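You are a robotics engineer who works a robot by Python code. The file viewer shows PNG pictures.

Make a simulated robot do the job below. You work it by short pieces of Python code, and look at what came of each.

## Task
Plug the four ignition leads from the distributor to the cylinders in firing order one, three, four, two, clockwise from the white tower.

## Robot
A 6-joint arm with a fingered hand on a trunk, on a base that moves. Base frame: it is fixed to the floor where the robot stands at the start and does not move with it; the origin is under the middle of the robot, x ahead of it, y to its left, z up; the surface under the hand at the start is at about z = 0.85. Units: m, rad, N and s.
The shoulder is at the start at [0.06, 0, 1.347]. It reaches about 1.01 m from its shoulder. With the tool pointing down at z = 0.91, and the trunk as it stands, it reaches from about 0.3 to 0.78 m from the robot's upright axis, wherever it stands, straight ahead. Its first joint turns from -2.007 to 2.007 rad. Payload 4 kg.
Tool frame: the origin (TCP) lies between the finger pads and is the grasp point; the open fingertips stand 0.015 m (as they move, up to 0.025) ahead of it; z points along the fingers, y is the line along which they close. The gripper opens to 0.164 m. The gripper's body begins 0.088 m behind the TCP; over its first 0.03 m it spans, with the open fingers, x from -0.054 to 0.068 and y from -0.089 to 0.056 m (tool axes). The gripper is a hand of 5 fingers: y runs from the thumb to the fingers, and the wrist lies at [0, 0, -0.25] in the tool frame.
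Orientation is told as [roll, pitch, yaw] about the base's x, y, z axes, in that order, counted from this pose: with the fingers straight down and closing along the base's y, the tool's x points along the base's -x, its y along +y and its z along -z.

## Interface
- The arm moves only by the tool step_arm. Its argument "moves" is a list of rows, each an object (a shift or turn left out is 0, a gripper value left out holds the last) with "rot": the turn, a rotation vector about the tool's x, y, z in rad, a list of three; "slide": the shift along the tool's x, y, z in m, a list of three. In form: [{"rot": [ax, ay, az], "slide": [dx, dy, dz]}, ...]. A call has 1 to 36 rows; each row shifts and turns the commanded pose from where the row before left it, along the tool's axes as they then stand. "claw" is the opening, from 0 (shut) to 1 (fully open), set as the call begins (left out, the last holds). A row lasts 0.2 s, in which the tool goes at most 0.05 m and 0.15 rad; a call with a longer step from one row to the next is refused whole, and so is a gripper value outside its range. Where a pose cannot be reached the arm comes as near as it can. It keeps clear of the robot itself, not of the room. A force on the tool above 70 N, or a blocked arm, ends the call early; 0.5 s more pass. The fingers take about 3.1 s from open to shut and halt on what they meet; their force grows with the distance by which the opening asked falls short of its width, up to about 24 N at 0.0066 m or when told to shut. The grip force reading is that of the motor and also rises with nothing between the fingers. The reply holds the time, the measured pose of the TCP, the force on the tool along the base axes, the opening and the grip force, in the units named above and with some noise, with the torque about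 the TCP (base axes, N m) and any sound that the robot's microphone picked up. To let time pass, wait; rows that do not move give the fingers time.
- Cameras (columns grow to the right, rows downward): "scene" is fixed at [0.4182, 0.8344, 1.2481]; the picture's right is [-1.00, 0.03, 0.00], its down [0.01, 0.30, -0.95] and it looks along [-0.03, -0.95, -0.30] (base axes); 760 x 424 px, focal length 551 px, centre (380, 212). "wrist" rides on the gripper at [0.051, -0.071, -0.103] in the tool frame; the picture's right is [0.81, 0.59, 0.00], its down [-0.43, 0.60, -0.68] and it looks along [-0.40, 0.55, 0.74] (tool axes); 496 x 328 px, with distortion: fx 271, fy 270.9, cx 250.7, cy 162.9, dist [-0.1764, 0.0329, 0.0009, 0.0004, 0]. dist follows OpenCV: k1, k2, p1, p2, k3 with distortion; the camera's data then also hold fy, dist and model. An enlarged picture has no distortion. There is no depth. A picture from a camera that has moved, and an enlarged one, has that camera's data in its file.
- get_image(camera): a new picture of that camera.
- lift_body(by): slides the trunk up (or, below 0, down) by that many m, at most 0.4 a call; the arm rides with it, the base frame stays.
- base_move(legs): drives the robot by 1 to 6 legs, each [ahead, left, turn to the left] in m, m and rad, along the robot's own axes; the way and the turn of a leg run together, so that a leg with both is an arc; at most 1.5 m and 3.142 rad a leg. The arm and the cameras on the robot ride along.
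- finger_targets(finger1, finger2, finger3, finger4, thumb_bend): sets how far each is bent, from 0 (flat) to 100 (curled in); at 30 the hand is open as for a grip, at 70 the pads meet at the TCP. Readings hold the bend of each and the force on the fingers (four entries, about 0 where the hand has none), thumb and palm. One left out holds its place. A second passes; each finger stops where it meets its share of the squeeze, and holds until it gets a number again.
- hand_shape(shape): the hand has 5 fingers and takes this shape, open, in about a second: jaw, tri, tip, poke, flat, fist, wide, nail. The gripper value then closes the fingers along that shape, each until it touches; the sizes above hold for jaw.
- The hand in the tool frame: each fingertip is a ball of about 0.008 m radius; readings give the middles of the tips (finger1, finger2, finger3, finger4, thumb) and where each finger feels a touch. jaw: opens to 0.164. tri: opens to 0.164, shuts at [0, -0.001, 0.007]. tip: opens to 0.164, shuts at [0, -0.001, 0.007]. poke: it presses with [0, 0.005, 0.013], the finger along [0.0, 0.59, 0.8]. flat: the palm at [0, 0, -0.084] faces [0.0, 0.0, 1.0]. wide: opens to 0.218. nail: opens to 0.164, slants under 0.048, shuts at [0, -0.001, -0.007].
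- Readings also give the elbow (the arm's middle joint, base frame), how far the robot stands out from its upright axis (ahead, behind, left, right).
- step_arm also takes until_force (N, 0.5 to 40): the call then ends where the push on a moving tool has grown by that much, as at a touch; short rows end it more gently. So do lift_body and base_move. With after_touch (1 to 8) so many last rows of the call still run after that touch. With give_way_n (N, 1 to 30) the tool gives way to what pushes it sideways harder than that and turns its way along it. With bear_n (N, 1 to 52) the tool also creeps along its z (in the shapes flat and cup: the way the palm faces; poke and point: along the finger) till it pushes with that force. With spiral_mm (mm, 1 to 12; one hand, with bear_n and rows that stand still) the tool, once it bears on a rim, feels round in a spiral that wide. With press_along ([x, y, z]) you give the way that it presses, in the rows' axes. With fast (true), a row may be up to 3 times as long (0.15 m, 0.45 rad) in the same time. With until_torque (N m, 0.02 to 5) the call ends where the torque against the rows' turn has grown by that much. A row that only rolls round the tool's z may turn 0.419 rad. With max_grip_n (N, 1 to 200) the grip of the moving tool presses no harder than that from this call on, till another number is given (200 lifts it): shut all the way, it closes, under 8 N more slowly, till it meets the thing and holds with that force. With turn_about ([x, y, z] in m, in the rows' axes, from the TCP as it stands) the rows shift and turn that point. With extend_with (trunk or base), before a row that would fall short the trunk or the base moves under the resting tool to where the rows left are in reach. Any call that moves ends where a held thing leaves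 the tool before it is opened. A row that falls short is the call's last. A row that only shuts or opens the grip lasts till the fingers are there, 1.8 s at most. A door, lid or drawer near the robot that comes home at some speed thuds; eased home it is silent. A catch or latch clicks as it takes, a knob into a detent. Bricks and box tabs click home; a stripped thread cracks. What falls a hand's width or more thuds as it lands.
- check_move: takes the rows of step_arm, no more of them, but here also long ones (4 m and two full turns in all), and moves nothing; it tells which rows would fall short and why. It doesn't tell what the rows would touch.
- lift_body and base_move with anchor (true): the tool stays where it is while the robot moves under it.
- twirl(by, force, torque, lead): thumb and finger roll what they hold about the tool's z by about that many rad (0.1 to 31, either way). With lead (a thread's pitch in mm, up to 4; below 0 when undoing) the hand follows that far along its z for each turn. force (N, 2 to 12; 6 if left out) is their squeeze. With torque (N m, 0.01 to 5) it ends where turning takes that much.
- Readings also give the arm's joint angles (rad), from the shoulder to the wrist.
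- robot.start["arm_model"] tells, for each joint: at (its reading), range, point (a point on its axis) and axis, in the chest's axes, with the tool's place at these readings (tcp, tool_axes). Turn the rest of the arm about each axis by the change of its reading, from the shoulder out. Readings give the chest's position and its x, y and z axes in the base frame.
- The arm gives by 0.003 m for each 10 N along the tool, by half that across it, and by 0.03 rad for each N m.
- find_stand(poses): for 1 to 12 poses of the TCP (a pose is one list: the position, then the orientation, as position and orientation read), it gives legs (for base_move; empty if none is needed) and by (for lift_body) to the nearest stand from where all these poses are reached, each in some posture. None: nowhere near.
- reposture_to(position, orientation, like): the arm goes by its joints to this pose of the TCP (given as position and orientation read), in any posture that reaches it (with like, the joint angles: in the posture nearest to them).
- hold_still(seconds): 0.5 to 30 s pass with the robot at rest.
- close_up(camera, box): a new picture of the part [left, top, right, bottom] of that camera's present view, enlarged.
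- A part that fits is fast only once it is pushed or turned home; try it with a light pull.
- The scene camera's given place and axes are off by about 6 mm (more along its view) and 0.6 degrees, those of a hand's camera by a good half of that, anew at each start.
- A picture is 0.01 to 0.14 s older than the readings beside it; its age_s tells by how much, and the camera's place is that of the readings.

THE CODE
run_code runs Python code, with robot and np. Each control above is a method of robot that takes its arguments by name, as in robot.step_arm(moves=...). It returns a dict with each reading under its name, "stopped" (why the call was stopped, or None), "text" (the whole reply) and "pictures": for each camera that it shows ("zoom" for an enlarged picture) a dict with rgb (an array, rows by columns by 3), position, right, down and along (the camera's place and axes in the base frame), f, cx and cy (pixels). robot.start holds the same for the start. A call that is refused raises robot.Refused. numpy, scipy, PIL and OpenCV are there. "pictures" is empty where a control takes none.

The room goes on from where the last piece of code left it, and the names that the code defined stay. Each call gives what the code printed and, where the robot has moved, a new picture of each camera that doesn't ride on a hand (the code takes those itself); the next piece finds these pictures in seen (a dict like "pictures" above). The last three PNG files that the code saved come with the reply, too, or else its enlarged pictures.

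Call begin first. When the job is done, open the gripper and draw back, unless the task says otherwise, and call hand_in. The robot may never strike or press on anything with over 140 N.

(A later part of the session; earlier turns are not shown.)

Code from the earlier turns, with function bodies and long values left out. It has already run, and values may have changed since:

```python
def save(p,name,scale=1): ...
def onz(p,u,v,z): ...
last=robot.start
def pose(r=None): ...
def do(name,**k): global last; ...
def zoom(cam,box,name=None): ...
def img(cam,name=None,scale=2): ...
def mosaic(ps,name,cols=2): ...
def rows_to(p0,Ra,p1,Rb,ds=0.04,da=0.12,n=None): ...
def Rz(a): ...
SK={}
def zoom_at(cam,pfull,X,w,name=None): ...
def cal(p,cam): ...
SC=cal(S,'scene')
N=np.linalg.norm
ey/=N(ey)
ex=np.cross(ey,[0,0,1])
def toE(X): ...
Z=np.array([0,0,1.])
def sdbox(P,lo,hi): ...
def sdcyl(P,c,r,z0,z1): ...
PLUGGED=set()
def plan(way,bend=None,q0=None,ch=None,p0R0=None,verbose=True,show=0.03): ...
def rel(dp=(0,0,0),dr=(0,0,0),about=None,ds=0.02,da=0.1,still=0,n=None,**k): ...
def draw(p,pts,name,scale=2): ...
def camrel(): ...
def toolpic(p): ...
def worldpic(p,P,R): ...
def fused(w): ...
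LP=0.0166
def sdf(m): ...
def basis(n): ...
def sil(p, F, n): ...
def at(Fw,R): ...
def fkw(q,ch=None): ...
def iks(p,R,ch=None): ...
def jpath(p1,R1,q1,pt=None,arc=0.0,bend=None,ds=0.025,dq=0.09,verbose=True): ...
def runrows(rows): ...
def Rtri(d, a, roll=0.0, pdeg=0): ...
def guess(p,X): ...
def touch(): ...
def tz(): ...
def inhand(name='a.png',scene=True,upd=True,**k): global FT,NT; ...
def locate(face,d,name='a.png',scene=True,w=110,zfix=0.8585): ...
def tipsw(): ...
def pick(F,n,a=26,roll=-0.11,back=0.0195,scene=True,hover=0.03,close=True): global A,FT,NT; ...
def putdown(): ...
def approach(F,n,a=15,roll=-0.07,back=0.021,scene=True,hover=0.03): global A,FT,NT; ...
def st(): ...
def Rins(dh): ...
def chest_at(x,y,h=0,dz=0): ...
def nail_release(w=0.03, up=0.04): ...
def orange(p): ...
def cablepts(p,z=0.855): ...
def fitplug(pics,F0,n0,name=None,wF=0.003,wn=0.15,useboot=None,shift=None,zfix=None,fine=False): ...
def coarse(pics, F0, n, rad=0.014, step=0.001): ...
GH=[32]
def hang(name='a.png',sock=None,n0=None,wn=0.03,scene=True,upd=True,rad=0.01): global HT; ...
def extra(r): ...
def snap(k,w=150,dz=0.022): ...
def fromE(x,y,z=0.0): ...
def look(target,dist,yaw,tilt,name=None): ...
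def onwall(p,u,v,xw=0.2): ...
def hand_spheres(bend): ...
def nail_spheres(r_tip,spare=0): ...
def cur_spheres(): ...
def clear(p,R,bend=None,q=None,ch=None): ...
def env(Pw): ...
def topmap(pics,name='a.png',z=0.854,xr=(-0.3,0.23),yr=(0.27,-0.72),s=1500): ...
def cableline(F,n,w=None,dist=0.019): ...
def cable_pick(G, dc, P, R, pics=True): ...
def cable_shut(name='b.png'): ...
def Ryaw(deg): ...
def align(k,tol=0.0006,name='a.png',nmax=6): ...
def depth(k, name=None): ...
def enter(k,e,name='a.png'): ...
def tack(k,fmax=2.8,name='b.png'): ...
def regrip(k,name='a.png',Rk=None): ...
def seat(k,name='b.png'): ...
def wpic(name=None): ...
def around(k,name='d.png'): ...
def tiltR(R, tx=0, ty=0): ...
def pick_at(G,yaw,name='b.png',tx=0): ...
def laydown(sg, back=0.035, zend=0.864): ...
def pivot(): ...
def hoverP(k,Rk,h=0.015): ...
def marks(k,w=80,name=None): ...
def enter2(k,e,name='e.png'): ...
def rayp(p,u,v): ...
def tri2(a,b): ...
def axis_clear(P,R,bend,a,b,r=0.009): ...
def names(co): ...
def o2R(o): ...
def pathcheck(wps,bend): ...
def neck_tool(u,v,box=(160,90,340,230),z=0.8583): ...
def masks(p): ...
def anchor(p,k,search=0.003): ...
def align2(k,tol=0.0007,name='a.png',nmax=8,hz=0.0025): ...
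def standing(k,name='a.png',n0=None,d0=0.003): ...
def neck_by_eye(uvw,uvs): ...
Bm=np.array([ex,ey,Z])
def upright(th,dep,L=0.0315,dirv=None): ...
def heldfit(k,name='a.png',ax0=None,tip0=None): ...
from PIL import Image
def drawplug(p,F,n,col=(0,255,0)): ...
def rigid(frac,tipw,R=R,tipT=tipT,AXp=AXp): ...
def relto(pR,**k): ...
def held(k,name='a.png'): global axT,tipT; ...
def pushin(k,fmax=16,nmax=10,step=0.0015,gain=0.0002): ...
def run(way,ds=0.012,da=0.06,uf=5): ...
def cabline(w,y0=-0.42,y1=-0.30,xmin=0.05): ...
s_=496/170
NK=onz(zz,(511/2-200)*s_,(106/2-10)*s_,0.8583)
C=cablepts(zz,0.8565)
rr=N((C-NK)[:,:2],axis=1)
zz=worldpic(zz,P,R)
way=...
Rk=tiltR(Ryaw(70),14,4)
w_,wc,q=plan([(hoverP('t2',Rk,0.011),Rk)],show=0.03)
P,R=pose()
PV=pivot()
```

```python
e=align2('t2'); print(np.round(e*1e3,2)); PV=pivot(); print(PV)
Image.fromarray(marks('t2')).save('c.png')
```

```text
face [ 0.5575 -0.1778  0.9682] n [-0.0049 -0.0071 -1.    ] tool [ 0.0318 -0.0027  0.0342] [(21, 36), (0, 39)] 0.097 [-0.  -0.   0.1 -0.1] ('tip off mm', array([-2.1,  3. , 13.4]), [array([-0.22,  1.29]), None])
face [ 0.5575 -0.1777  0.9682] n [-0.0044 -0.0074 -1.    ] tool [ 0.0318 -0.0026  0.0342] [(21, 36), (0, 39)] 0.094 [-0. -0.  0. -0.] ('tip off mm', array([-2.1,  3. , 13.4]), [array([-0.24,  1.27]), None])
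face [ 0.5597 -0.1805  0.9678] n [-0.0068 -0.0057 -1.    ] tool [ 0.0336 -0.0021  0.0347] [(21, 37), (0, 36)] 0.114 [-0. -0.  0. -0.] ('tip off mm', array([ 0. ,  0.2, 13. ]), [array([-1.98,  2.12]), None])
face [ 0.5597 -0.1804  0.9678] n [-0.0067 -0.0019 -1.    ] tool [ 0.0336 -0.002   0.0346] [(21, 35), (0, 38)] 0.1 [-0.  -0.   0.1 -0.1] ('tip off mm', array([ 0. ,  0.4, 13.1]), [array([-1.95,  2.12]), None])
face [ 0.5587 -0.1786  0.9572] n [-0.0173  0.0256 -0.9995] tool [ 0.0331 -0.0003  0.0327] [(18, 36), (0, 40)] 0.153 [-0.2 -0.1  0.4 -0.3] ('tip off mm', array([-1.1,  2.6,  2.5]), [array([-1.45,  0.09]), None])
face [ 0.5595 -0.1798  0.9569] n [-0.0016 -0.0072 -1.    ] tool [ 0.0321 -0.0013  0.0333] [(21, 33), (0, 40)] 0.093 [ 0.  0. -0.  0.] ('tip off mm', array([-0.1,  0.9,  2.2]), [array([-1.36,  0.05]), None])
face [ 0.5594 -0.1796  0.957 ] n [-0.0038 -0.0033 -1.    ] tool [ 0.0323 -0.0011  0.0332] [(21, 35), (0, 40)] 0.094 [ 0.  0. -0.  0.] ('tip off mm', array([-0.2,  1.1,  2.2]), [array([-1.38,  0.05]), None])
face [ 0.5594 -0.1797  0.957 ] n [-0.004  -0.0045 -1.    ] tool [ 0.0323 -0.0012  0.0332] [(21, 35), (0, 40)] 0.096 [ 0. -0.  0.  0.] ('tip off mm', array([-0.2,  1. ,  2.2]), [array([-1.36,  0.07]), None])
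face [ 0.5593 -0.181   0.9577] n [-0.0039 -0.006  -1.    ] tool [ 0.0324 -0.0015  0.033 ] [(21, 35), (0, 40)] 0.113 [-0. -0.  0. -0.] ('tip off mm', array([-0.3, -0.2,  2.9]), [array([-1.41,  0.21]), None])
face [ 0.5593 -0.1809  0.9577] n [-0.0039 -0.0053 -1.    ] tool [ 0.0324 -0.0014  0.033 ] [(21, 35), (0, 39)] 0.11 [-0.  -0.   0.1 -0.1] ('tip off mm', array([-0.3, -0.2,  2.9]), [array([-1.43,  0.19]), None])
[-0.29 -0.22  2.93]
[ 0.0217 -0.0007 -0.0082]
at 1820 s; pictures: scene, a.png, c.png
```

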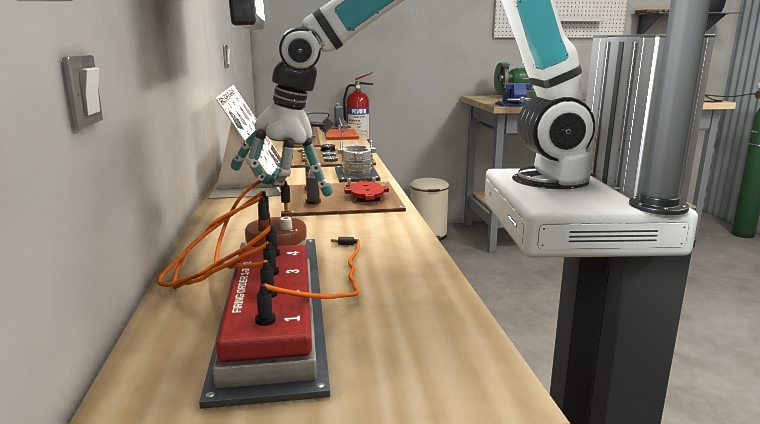

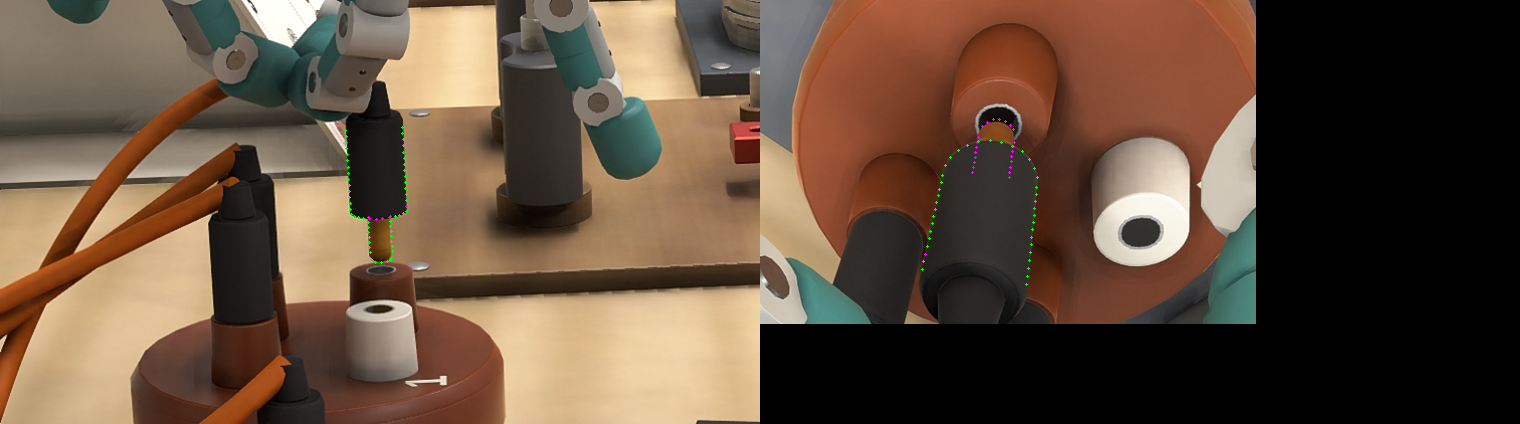

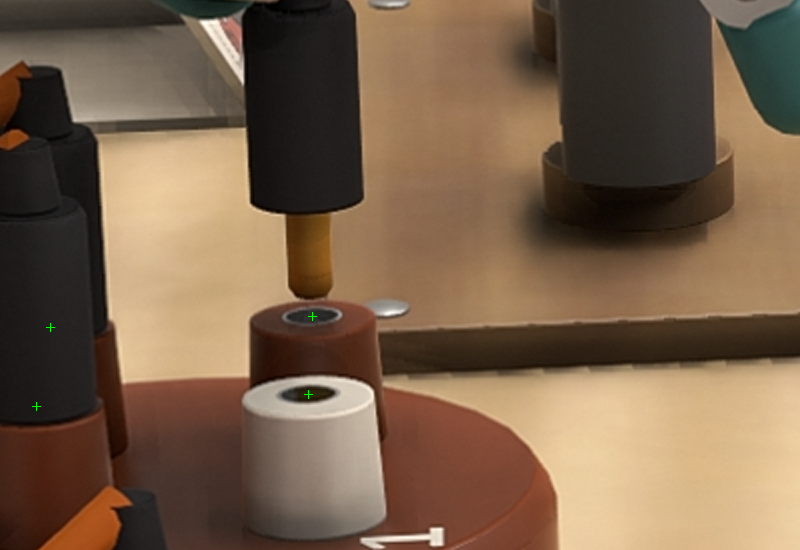

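```python
enter2('t2',e*[0,0,1])
def stand2(k,d0,name='a.png',anch='t1'):
    GH[0]=16
    w,P,R=wpic(); zw=zoom_at('wrist',w,SK[k]+Z*0.022,150); P,R=fused(zw); zw=worldpic(zw,P,R); zs=cal(zoom_at('scene',SC,SK[k]+Z*0.02,126),'scene')
    zw,an=anchor(zw,anch,0.003) if anch else (zw,None)
    F0=SK[k]+Z*(LP-d0); F0=coarse([zw,zs],F0,-Z,0.003)
    F,n,info=fitplug([zs,zw],F0,-Z,name,wn=0.1,wF=0.003,shift=[0.0001,0.0004],fine=True); GH[0]=32
    nk=F-n*0.0425-SK[k]
    print('tip',np.round(Bm@(F+n*LP-SK[k])*1e3,1),'neck',np.round(Bm@nk*1e3,1),'lean',np.round(np.degrees(-Bm@n)[:2],1),'neckT',np.round(R.T@(F-n*0.0425-P),4),info['used'],info['rms'],an)
    return F,n,P,R
F,n,P,R=stand2('t2',0.0045)
```

```text
[0.5821, -0.1854, 0.9915] [0.28, -0.3, 0.05] ['stops so far: 1']
tip [-0.3 -0.3 -4. ] neck [-0.1 -0.2 55.1] lean [0.1 0.1] neckT [ 0.0214 -0.0006 -0.0072] [(14, 34), (0, 40)] 0.091 [-0.97  0.69]
at 1824 s; pictures: scene, e.png, a.png
```

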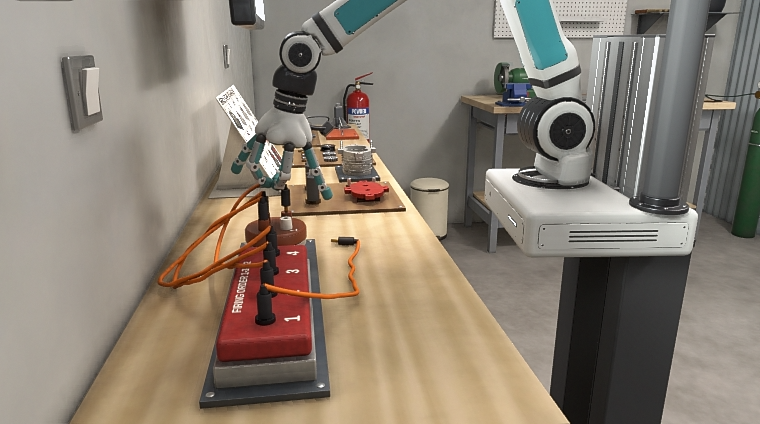

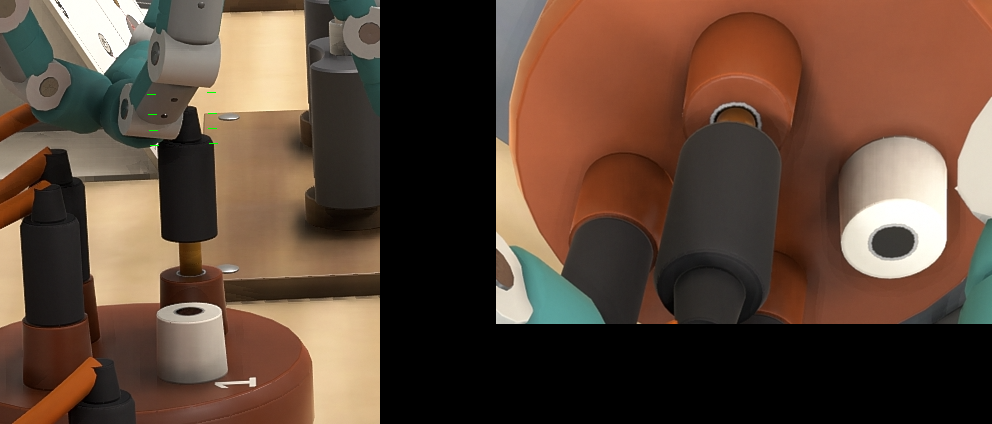

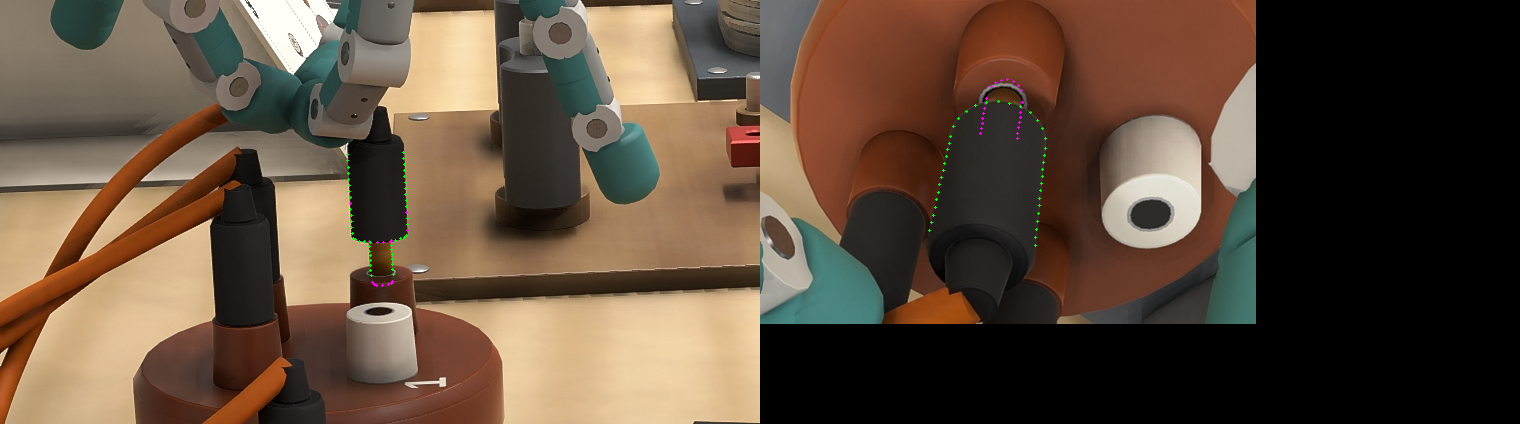

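```python
d=0.004
for i in range(5):
    nk=(F-n*0.0425-SK['t2'])*[1,1,0]; corr_=-nk*0.7 if N(nk)>0.0008 else nk*0
    r0=rel(corr_-Z*0.0017,ds=0.0005,still=2); r=do('hold_still',seconds=0.5); print(last['position'],r['mean force'],r['finger forces'])
    F,n,P,R=stand2('t2',d+0.001); d=SK['t2'][2]-(F+n*LP)[2]
    if r['mean force'][2]>2.0 or d>0.0095: break
```

```text
[0.5837, -0.186, 0.9887] [0.36, -0.21, 0.99] [0.0, 0.0, 0.0, 0.0, 0.0, 0.0]
tip [-0.2 -0.5 -4.6] neck [ 0.6 -0.8 54.5] lean [ 0.8 -0.3] neckT [ 0.0206 -0.0006 -0.0091] [(14, 33), (0, 39)] 0.098 [-0.54 -0.02]
[0.5827, -0.1866, 0.9881] [-0.36, -0.25, 1.01] [0.0, 0.0, 0.1, 0.0, 0.0, 0.1]
tip [-0.3 -0.6 -4.7] neck [-0.2 -1.  54.4] lean [ 0.2 -0.5] neckT [ 0.0207 -0.0011 -0.0098] [(14, 32), (0, 39)] 0.086 [-0.69  0.64]
[0.5829, -0.1831, 0.9859] [-0.09, -0.34, 0.95] [0.0, 0.0, 0.0, 0.1, 0.0, 0.1]
tip [-0.3 -0.3 -4.8] neck [ 0.2  1.  54.2] lean [0.5 1.2] neckT [ 0.0206 -0.0017 -0.012 ] [(15, 34), (0, 40)] 0.122 [-0.84  0.97]
[0.5835, -0.1843, 0.9834] [-0.15, -0.42, 1.26] [0.0, 0.1, 0.0, 0.0, 0.0, 0.0]
tip [-0.2 -0.6 -5. ] neck [ 0.3 -0.6 54.1] lean [0.6 0. ] neckT [ 0.0195 -0.0007 -0.0138] [(14, 31), (0, 38)] 0.116 [-1.09 -0.36]
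[0.5827, -0.1852, 0.9831] [-0.12, 0.14, 1.77] [0.0, 0.1, 0.0, 0.1, 0.1, 0.1]
tip [-0.3 -0.5 -5. ] neck [ 0.5 -1.1 54.1] lean [ 0.8 -0.5] neckT [ 0.0187 -0.0013 -0.0147] [(14, 32), (0, 38)] 0.104 [-0.58 -0.18]
at 1833 s; pictures: scene, a.png
```

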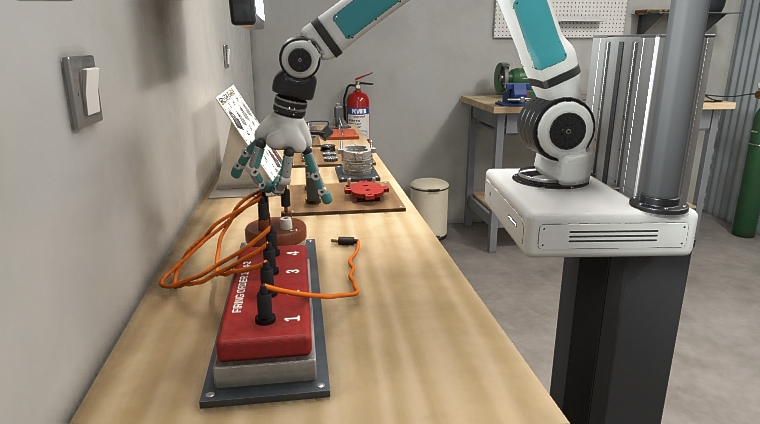

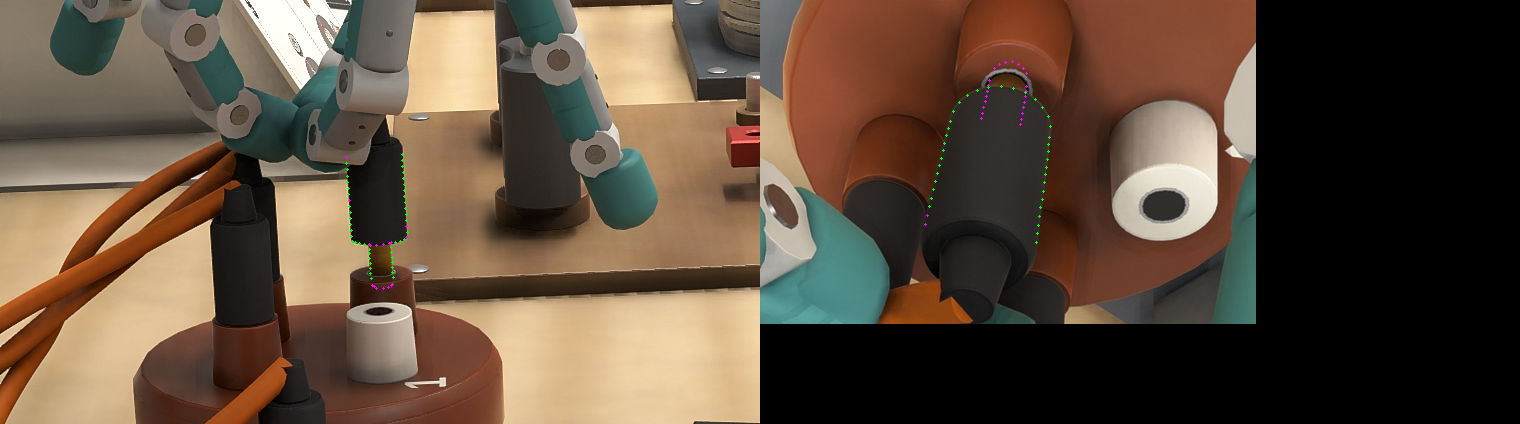

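```python
P,R=fused(img('wrist'))
TIP=F+n*LP; AXp=-n; B0=F; B1_=F+AXp*0.032
c=TIP+AXp*(LP+0.025); Pg=c-R@np.array([0,-0.001,-0.0075]); dlt=Pg-P; print(toE(c),np.round(Bm@dlt*1e3,1))
lat=dlt*[1,1,0]; dz=dlt[2]
fr=[(0,0),(0.35,0.0),(0.70,0.2),(1,0.6),(1,1)]
wps=[(P+lat*a+Z*dz*b,R) for a,b in fr]
pathcheck(wps,(0.026,0))
print(clear(Pg-Z*0.0116,R,(0.0155,20)))
```

```text
[-0.02   -0.2891  0.9748] [-19.1   6.6 -15.2]
[-0.0021 -0.294   0.9827] {'f2': 0.0049, 'f3': 0.0224, 'f5': 0.0128} {'plug_t4': (-0.0038, 'f3.tip')}
[-0.0055 -0.2929  0.9827] {'f2': 0.0048, 'f3': 0.0196, 'f5': 0.0111} {'plug_t4': (-0.0013, 'f3.tip')}
[-0.0088 -0.2917  0.9812] {'f2': 0.0051, 'f3': 0.0166, 'f5': 0.0093} {'plug_t3': (0.0055, 'f3.2'), 'plug_t4': (0.0016, 'f3.tip')}
[-0.0121 -0.2906  0.9797] {'f2': 0.006, 'f3': 0.0137, 'f5': 0.008} {'plug_t3': (0.0031, 'f3.2'), 'plug_t4': (0.0045, 'f3.2')}
[-0.015  -0.2896  0.9766] {'f2': 0.0071, 'f3': 0.011, 'f5': 0.0072} {'plug_t3': (0.0012, 'f3.2'), 'plug_t4': (0.007, 'f3.2')}
[-0.0179 -0.2886  0.9736] {'f2': 0.0086, 'f3': 0.0087, 'f5': 0.007} {'plug_t3': (-0.0012, 'f3.1')}
[-0.0179 -0.2886  0.9706] {'f2': 0.0086, 'f3': 0.0085, 'f5': 0.007} {'plug_t3': (-0.0022, 'f3.1')}
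[-0.0179 -0.2886  0.9675] {'f2': 0.0085, 'f3': 0.0085, 'f5': 0.007} {'plug_t3': (-0.0034, 'f3.1')}
{'table': (0.073, 'f1.tip'), 'wall': (0.1461, 'f4.tip'), 'plate': (0.0719, 'f1.tip'), 'cover': (0.0916, 'f2.1'), 'dist': (0.0331, 'f2.tip'), 'board': (0.2303, 'f4.tip'), 'items': (0.233, 'f5.1'), 'poster': (0.3785, 'f4.2'), 'switch': (0.2689, 'palm'), 'c4': (0.1192, 'f2.1'), 'plug_c4': (0.1114, 'f2.1'), 'c3': (0.1866, 'f2.1'), 'plug_c3': (0.1828, 'f2.1'), 'c2': (0.2581, 'f2.1'), 'plug_c2': (0.2563, 'f2.1'), 'c1': (0.3312, 'f2.1'), 'plug_c1': (0.3306, 'f2.1'), 't1': (0.0145, 'f2.2'), 't3': (0.0269, 'f3.2'), 'plug_t3': (-0.0034, 'f3.1'), 't4': (0.0232, 'f3.tip'), 'plug_t4': (0.0059, 'f3.2'), 't2': (0.0141, 'f2.tip'), 'head': (0.1015, 'f2.1'), 'lamp1': (0.0639, 'wrist'), 'lamp2': (0.4278, 'wrist')}
at 1833 s; pictures: none, as the robot has not moved
```

```python
def nbr(P_,R_,bend,ks=('t1','t2','t3','t4')):
    sp,nm=nail_spheres(*bend); Pw=toE(sp[:,:3]@R_.T+P_); o={}
    for k in ks:
        if k not in PLUGGED: continue
        c_=toE(SK[k]); d=np.minimum(sdcyl(Pw,c_,0.009,c_[2],c_[2]+0.032),sdcyl(Pw,c_,0.0045,c_[2],c_[2]+0.045))-sp[:,3]; i=d.argmin(); o[k]=(round(float(d[i])*1e3,1),nm[i])
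    return o
for dy in(0,-3,-6):
    R2=Rz(np.radians(dy))@R; Pg=c-R2@np.array([0,-0.001,-0.0075]); dlt=Pg-P; print('dyaw',dy)
    for a,b in fr: print('  ',nbr(P+dlt*[a,a,b],Rz(np.radians(dy*a))@R,(0.026,0)))
    print('  closed',nbr(Pg,R2,(0.0155,20)),nbr(Pg-Z*0.0116,R2,(0.0155,20)))
```

```text
dyaw 0
   {'t3': (18.2, 'f3.2'), 't4': (2.5, 'f3.tip')}
   {'t3': (14.6, 'f3.2'), 't4': (4.6, 'f3.tip')}
   {'t3': (9.8, 'f3.2'), 't4': (7.3, 'f3.tip')}
   {'t3': (4.1, 'f3.2'), 't4': (10.4, 'f3.2')}
   {'t3': (1.3, 'f3.2'), 't4': (8.7, 'f3.tip')}
  closed {'t3': (7.4, 'f3.1'), 't4': (9.9, 'f3.2')} {'t3': (1.8, 'f3.1'), 't4': (5.9, 'f3.2')}
dyaw -3
   {'t3': (18.2, 'f3.2'), 't4': (2.5, 'f3.tip')}
   {'t3': (15.2, 'f3.2'), 't4': (4.3, 'f3.tip')}
   {'t3': (10.8, 'f3.2'), 't4': (6.5, 'f3.tip')}
   {'t3': (5.5, 'f3.2'), 't4': (8.8, 'f3.2')}
   {'t3': (2.9, 'f3.2'), 't4': (7.5, 'f3.2')}
  closed {'t3': (8.3, 'f3.1'), 't4': (8.7, 'f3.2')} {'t3': (2.7, 'f3.1'), 't4': (4.2, 'f3.2')}
dyaw -6
   {'t3': (18.2, 'f3.2'), 't4': (2.5, 'f3.tip')}
   {'t3': (15.7, 'f3.2'), 't4': (4.1, 'f3.tip')}
   {'t3': (11.9, 'f3.2'), 't4': (5.7, 'f3.tip')}
   {'t3': (7.1, 'f3.2'), 't4': (7.1, 'f3.2')}
   {'t3': (4.7, 'f3.1'), 't4': (6.3, 'f3.2')}
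  closed {'t3': (9.3, 'f3.1'), 't4': (6.8, 'f3.2')} {'t3': (4.0, 'f3.1'), 't4': (2.5, 'f3.2')}
at 1833 s; pictures: none, as the robot has not moved
```

```python
def quickgrip(k,c,dyaw,fr,opening=0.036,grip=8):
    P,R=fused(img('wrist'))
    R2=Rz(np.radians(dyaw))@R; Pg=c-R2@np.array([0,-0.001,-0.0075]); dlt=Pg-P
    wps=[(P+dlt*[a,a,b],Rz(np.radians(dyaw*a))@R) for a,b in fr]
    rows=[]
    for (pa,Ra),(pb,Rb) in zip(wps[:-1],wps[1:]): rows+=rows_to(pa,Ra,pb,Rb,0.04,0.12,1)
    t0=last['clock']
    r=do('step_arm',moves=rows,claw=opening/0.164); t1=r['clock']
    if r['stopped']: print('STOP',r['stopped']); return False
    pic=r['pictures'].get('wrist')
    r=do('step_arm',moves=[{}],claw=0,max_grip_n=grip); print(t0,t1,r['clock'],r['finger forces'],r['gripper_width'],extra(r))
    return True
fr=[(0,0),(0.04,0),(0.38,0.0),(0.72,0.2),(1,0.6),(1,1)]
ok=quickgrip('t2',c,-3,fr); st()
mosaic([zoom('wrist',[170,70,320,200]),zoom_at('scene',SC,SK['t2']+Z*0.025,126)],'b.png',2)
```

```text
1832.7 1834.2 1835.7 [0.1, 4.5, 1.7, 0.0, 5.0, 0.0] 0.0137 ['stops so far: 1']
F [0.16, -0.23, 0.1] bend [16.0, 72.0, 73.0, 17.0, 61.0] ff [0.0, 4.3, 1.9, 0.1, 5.3, 0.1] tips [[0.0086, 0.0135, -0.0068], [-0.0084, 0.011, -0.0071], [-0.0001, -0.0152, -0.0066]]
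['touch: [-, [0.0096, 0.006, -0.002], [-0.0048, 0.0056, -0.009], -, [0.0021, -0.01, -0.0061]]']
at 1836 s; pictures: scene, b.png
```

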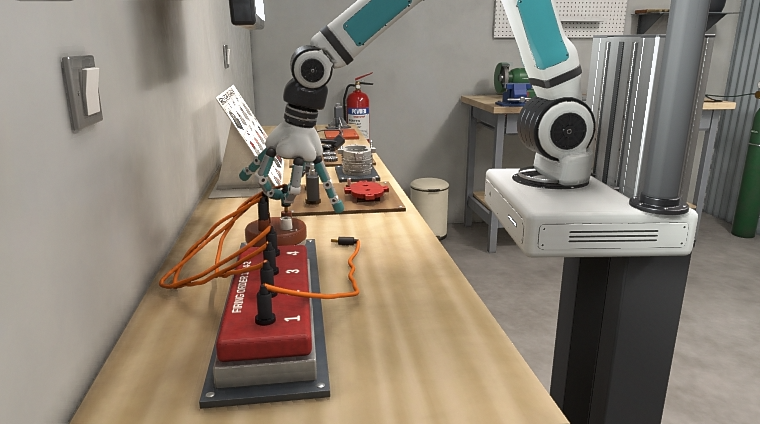

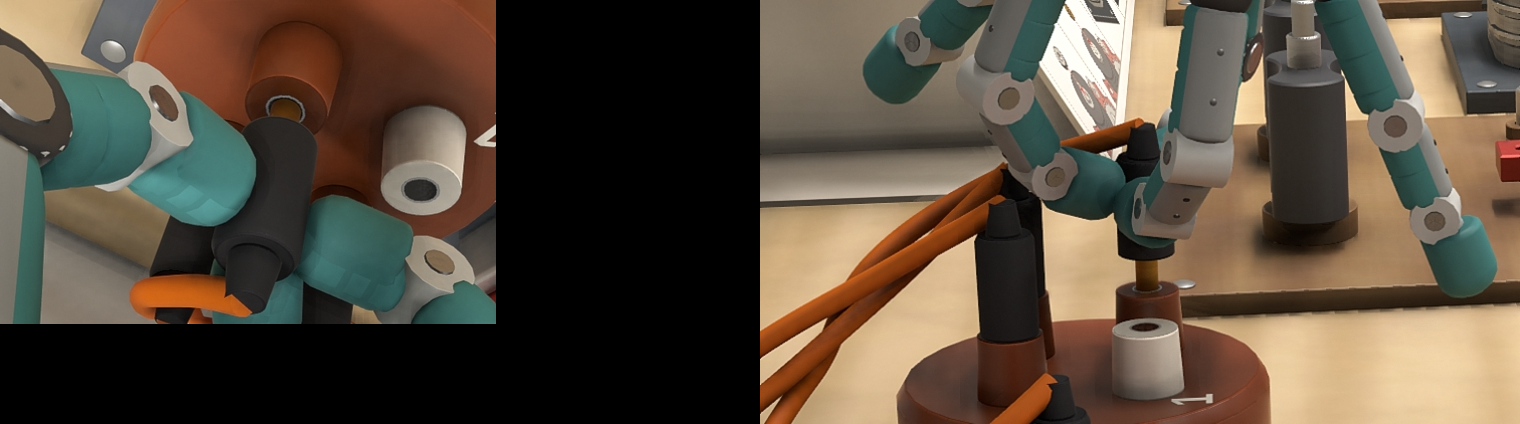

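```python
P,R=fused(img('wrist')); tipT=R.T@(SK['t2']-Z*0.005-P)
sn=pushin('t2',fmax=3.5,nmax=3)
r=do('step_arm',moves=[{}]*3,claw=0,max_grip_n=20); st()
sn=pushin('t2',fmax=17,nmax=12); print(sn); touch()
mosaic([zoom('wrist',[170,70,320,200]),zoom_at('scene',SC,SK['t2']+Z*0.025,126)],'b.png',2)
```

```text
[-1.4 -1.2 -6.4] [-0.08, 1.05, 1.83] [0.0, 6.8, 2.6, 0.0, 7.5, 0.1] []
[-0.7 -1.8 -7.9] [0.02, 0.24, 3.66] [0.1, 7.0, 2.7, 0.1, 9.0, 0.0] []
F [-0.06, -0.04, 3.18] bend [26.0, 72.0, 74.0, 27.0, 61.0] ff [0.0, 13.7, 7.3, 0.0, 18.5, 0.1] tips [[0.0086, 0.0135, -0.0068], [-0.007, 0.0098, -0.0083], [-0.0001, -0.0156, -0.0072]]
['touch: [-, [0.0094, 0.0065, -0.0005], [-0.0049, 0.0049, -0.0093], -, [0.0027, -0.0102, -0.003]]']
[-0.9 -1.5 -8.8] [0.23, -0.46, 4.25] [0.0, 14.0, 7.0, 0.0, 19.5, 0.0] []
[ -0.8  -0.8 -10.4] [0.14, -1.78, 4.51] [0.1, 12.7, 7.1, 0.0, 20.5, 0.1] []
[ -0.9  -1.3 -11.1] [0.08, -2.31, 5.92] [0.0, 13.6, 6.6, 0.0, 21.5, 0.1] []
[ -0.5  -1.7 -11.2] [0.2, -0.39, 6.94] [0.1, 16.2, 6.1, 0.1, 21.0, 0.0] []
[ -0.3  -1.  -12.2] [0.19, -0.3, 10.73] [0.1, 17.5, 4.9, 0.0, 21.5, 0.0] []
[ -0.2  -1.  -12.3] [0.07, -0.19, 10.44] [0.1, 17.6, 5.0, 0.1, 22.0, 0.0] []
[ -0.4  -0.6 -14.3] [-0.23, -1.99, 12.9] [0.0, 18.2, 5.0, 0.0, 24.5, 0.1] []
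[ -0.3  -1.6 -14.9] [-0.57, -0.15, 14.85] [0.0, 19.2, 4.6, 0.0, 23.8, 0.0] []
[  0.2  -2.6 -16. ] [-0.28, -0.26, 16.18] [0.0, 19.4, 4.7, 0.1, 23.6, 0.1] []
[ -0.3  -1.6 -19.1] [-0.19, -0.24, 13.15] [0.0, 18.6, 4.5, 0.0, 22.2, 0.1] ['heard: snap']
True
['touch: [-, [0.0102, 0.006, -0.0015], [-0.0045, 0.0064, -0.0085], -, [0.0031, -0.0098, -0.0035]]']
at 1857 s; pictures: scene, b.png
```

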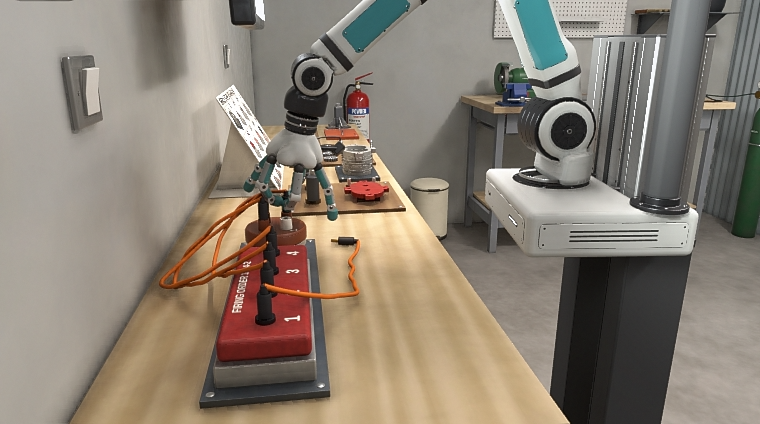

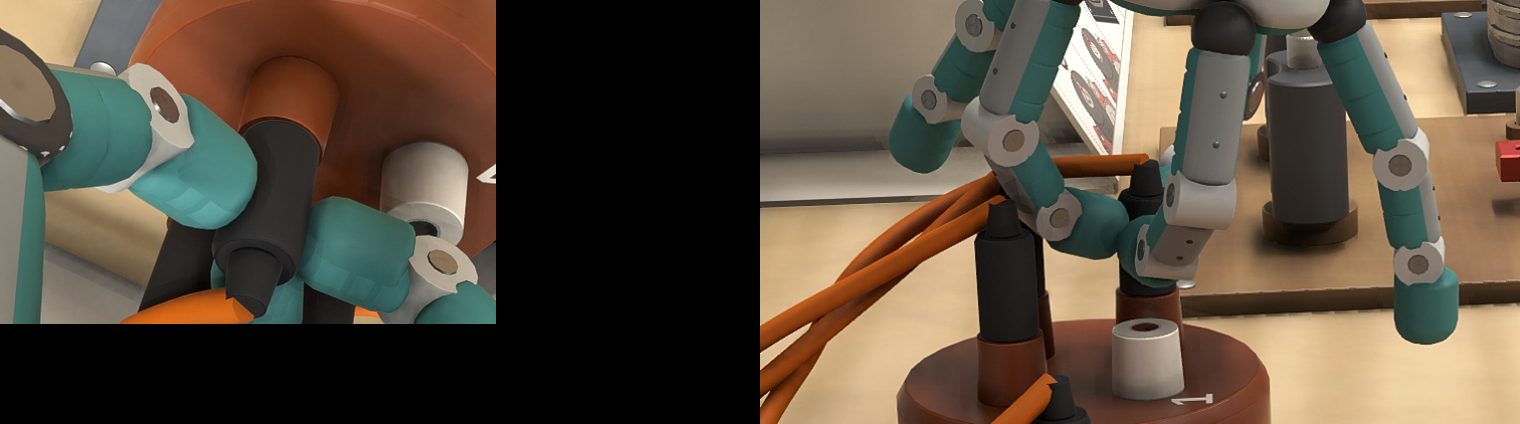

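```python
r0=rel(-Z*0.0012,ds=0.0006,still=2); r=do('hold_still',seconds=0.5); print(r['mean force'])
PLUGGED.add('t2')
for i in range(5):
    r0=rel(Z*0.002,ds=0.001,still=2); r=do('hold_still',seconds=0.5); print(r['mean force'],[l for l in extra(r0) if 'heard' in l])
    if r['mean force'][2]<4: break
r=do('step_arm',moves=[{}]*3,claw=0.024/0.164); st()
P,R=fused(img('wrist')); print(nbr(P,R,(0.02,0)))
way=[(P+Z*0.012,R),(P+Z*0.04,R),(fromE(-0.06,-0.29,1.04),tiltR(Ryaw(60),14,4))]
w_,wc,q=plan(way,show=0.03)
```

```text
[0.2, -0.44, 15.48]
[0.0, -0.26, 11.58] []
[-0.16, 0.37, 7.54] []
[-1.35, 0.82, 3.16] []
F [-0.05, 0.1, -0.2] bend [0.0, 70.0, 70.0, 0.0, 58.0] ff [0.0, 0.0, 0.0, 0.1, 0.0, 0.0] tips [[0.0117, 0.0164, -0.0067], [-0.0119, 0.0158, -0.0078], [0.0, -0.0199, -0.0075]]
[]
{'t2': (1.4, 'f2.tip'), 't3': (-0.3, 'f3.1'), 't4': (3.1, 'f3.2')}
[ 0.563 -0.181  0.966] q [-0.08  0.24  2.02 -0.13  0.65 -1.12] margin 0.55 err 0.0 min|q6| 0.65 {'t1': (0.0232, 'f2.2'), 'plug_t3': (0.0004, 'f3.1'), 'plug_t4': (0.0056, 'f3.2'), 't2': (0.0236, 'f2.tip'), 'plug_t2': (0.0015, 'f2.tip')}
[ 0.563 -0.181  0.994] q [-0.08  0.19  1.99 -0.12  0.71 -1.13] margin 0.51 err 0.0 min|q6| 0.68 {'plug_t3': (0.006, 'f3.1'), 'plug_t4': (0.0071, 'f3.2'), 'plug_t2': (0.0055, 'f2.tip')}
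[ 0.52  -0.187  1.04 ] q [-0.06  0.02  2.08 -0.08  0.8  -1.05] margin 0.33 err 0.0 min|q6| 0.74 {'plug_t2': (0.0181, 'f3.tip')}
at 1865 s; pictures: scene
```

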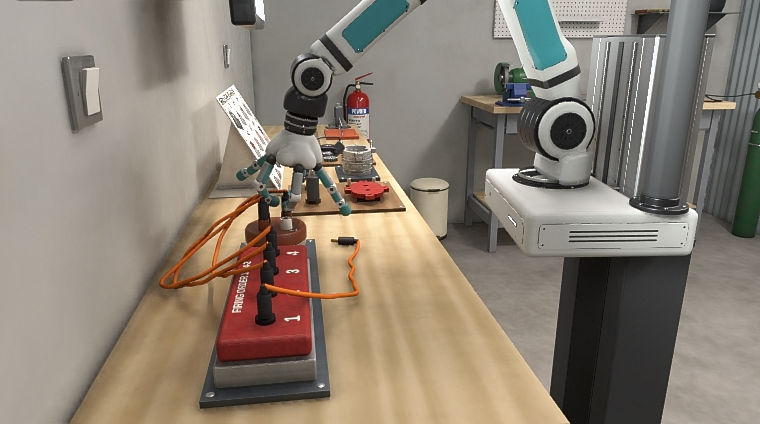

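```python
ok=run(way[:2],ds=0.003,uf=3); st()
if ok: ok=run(way[2:],ds=0.008,uf=4)
do('hold_still',seconds=1.0)
w,P,R=wpic('a.png'); zoom('scene',[150,150,390,310],'c.png'); Image.fromarray(marks('t2')).save('b.png')
```

```text
F [-0.06, -0.04, -0.06] bend [0.0, 70.0, 70.0, 0.0, 58.0] ff [0.1, 0.0, 0.0, 0.0, 0.0, 0.0] tips [[0.0117, 0.0164, -0.0067], [-0.0119, 0.0158, -0.0078], [0.0, -0.0199, -0.0075]]
[]
at 1873 s; pictures: scene, a.png, c.png, b.png
```

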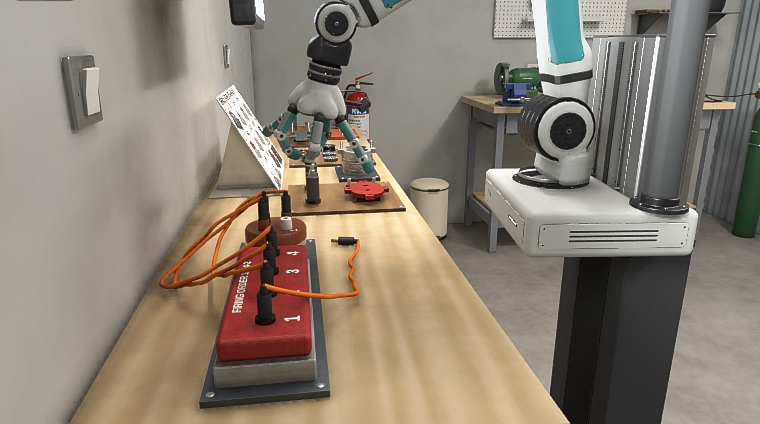

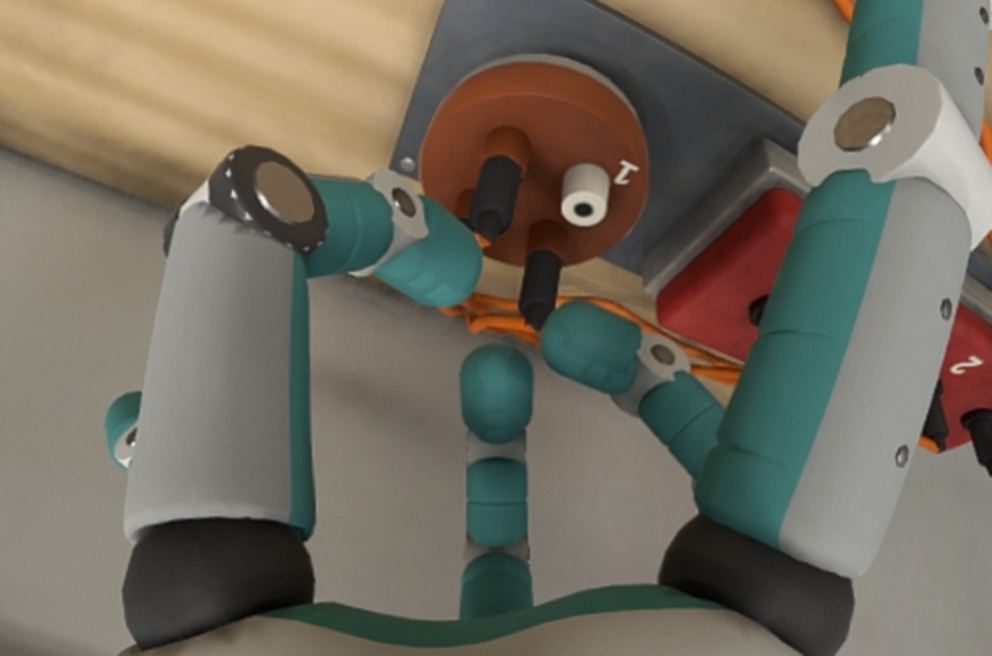

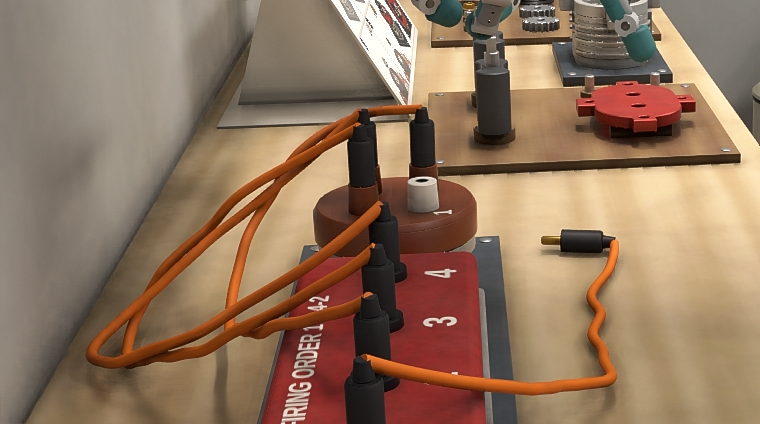

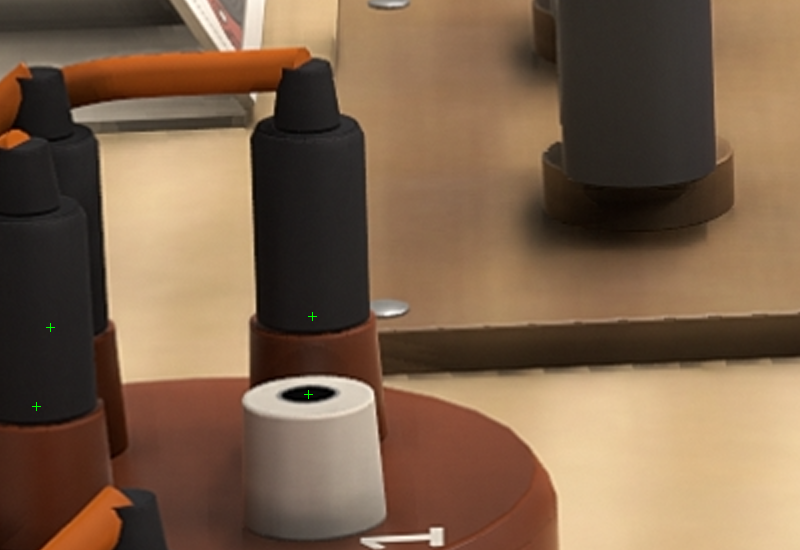

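```python
way=[(fromE(-0.13,-0.29,1.04),tiltR(Ryaw(30),3,0)),(fromE(-0.15,-0.29,1.0),Ryaw(-60)),(fromE(-0.16,-0.29,0.97),Ryaw(-120)),(fromE(-0.165,-0.29,0.92),Ryaw(-165))]
w_,wc,q=plan(way+[(fromE(-0.165,-0.31,0.852),Ryaw(-178))],show=0.03)
P,R=pose(); rows=[]; p0,Ra=P,R
for p_,R_ in way: rows+=rows_to(p0,Ra,p_,R_,0.2,0.6); p0,Ra=p_,R_
print(robot.check_move(moves=rows)['text'])
```

```text
[ 0.451 -0.195  1.04 ] q [-0.01 -0.05  2.13  0.01  1.01 -0.63] margin 0.27 err 0.0 min|q6| 0.85 {}
[ 0.431 -0.197  1.   ] q [-0.01 -0.01  2.2   0.    0.96  0.94] margin 0.27 err 0.0 min|q6| 0.96 {}
[ 0.421 -0.198  0.97 ] q [-0.01  0.01  2.26  0.    0.87  1.99] margin 0.3 err 0.0 min|q6| 0.87 {'plug_t2': (0.0065, 'f1.tip')}
[ 0.416 -0.199  0.92 ] q [-0.01  0.1   2.31  0.    0.73  2.77] margin 0.23 err 0.0 min|q6| 0.73 {}
[ 0.418 -0.219  0.852] q [0.05 0.27 2.32 0.   0.54 2.95] margin 0.06 err 0.0 min|q6| 0.54 {'table': (0.0005, 'f2.tip')}
every row is in reach
fingertips at the last pose, as now bent (base frame): [[0.493, -0.292, 0.929], [0.406, -0.217, 0.925], [0.398, -0.195, 0.926], [0.41, -0.082, 0.93], [0.435, -0.193, 0.926]]
at 1873 s; pictures: scene
```

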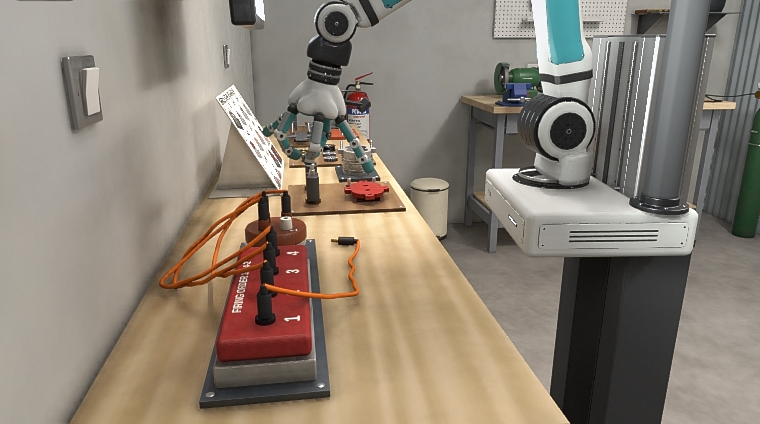

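```python
way=[(fromE(-0.13,-0.29,1.04),tiltR(Ryaw(30),3,0)),(fromE(-0.155,-0.29,1.02),Ryaw(-60)),(fromE(-0.165,-0.29,1.01),Ryaw(-150)),(fromE(-0.17,-0.295,0.90),Ryaw(-168))]
w_,wc,q=plan(way,show=0.03); assert wc>0.015 and w_>0.1
ok=run(way,ds=0.012,da=0.1,uf=5); do('hold_still',seconds=1.0)
w,P,R=wpic('a.png'); zoom('scene',[270,170,430,310],'c.png'); print(toE(P))
```

```text
[ 0.451 -0.195  1.04 ] q [-0.01 -0.05  2.13  0.01  1.01 -0.63] margin 0.27 err 0.0 min|q6| 0.85 {}
[ 0.426 -0.198  1.02 ] q [-0.01 -0.05  2.19  0.    1.01  0.94] margin 0.26 err 0.0 min|q6| 1.01 {}
[ 0.416 -0.199  1.01 ] q [-0.01 -0.07  2.23  0.    0.98  2.51] margin 0.25 err 0.0 min|q6| 0.98 {'plug_t2': (0.0287, 'f1.tip')}
[ 0.412 -0.204  0.9  ] q [0.01 0.14 2.34 0.   0.67 2.81] margin 0.19 err 0.0 min|q6| 0.67 {}
[-0.1723 -0.2955  0.8997]
at 1890 s; pictures: scene, a.png, c.png
```

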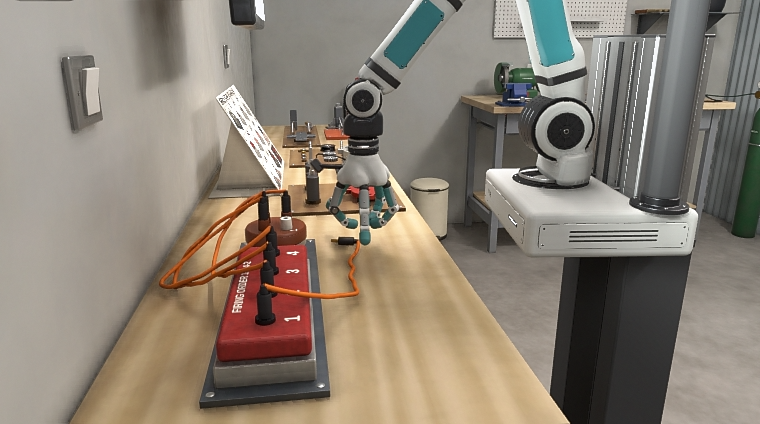

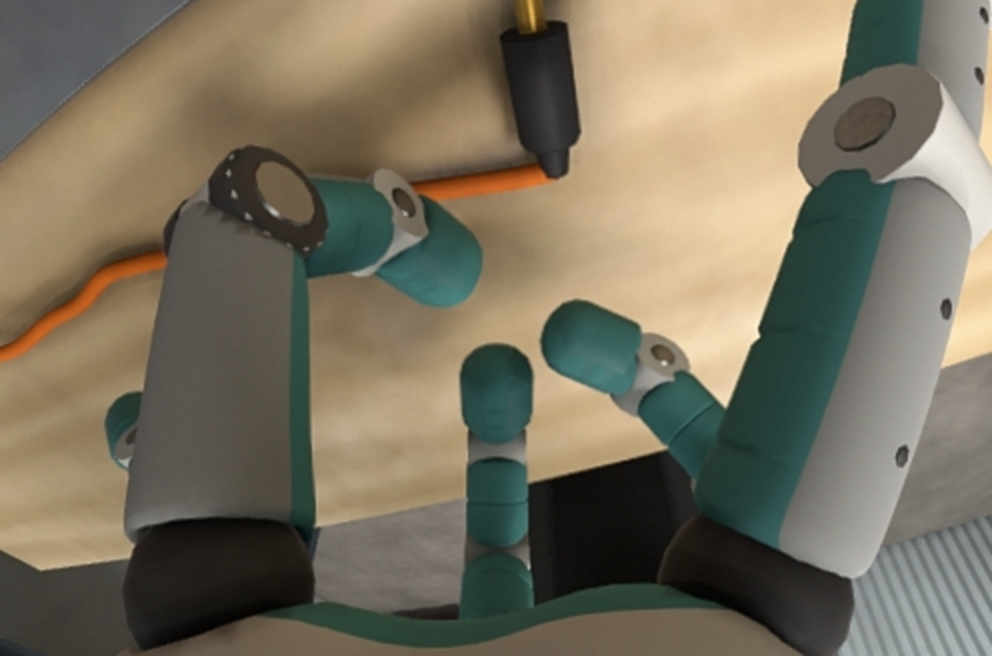

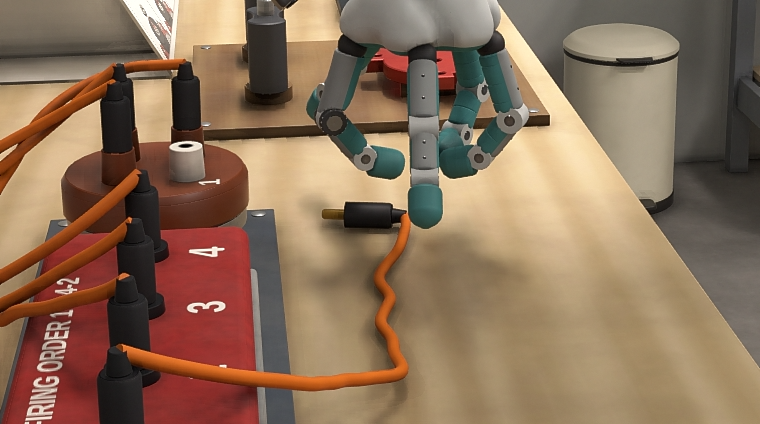

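```python
f0=onz(w,533/2,32/2,0.8585); nk0=onz(w,556/2,172/2,0.8585); d0=(f0-nk0)/N(f0-nk0)
F,n,P,R=locate(f0,d0,'a.png',scene=True,w=130)
print('plug az',np.degrees(np.arctan2(-(n@ex),n@ey)))
zz=zoom('wrist',[190,40,320,126]); P,R=fused(zz); zz=worldpic(zz,P,R); s_=496/130
NK=onz(zz,(556/2-190)*s_,(173/2-40)*s_,0.8583); print('neck by eye',toE(NK),'fit',toE(F-n*0.0425))
C=cablepts(zz,0.8572); rr=N((C-NK)[:,:2],axis=1)
for r0_ in(0.01,0.015,0.02,0.025,0.03,0.04):
    k=np.abs(rr-r0_)<0.0015
    if k.sum(): m=C[k].mean(0); d=m-NK; print(r0_,toE(m),np.degrees(np.arctan2(d@ex,-d@ey)).round(1))
save(zz,'b.png')
```

```text
face [ 0.4619 -0.2306  0.8584] n [ 0.9929 -0.1184 -0.0095] E [-0.1228 -0.3267  0.8584] [(9, 36), (16, 37)] 0.097 [-0.0003 -0.0002]
Traceback (most recent call last):
  File "code272", line 2, in <module>
    F,n,P,R=locate(f0,d0,'a.png',scene=True,w=130)
            ~~~~~~^^^^^^^^^^^^^^^^^^^^^^^^^^^^^^^^
  File "code39", line 8, in locate
    if info['used'][0][0]<12: raise RuntimeError('plug not found')
                              ^^^^^^^^^^^^^^^^^^^^^^^^^^^^^^^^^^^^
RuntimeError: plug not found
at 1890 s; pictures: a.png
```

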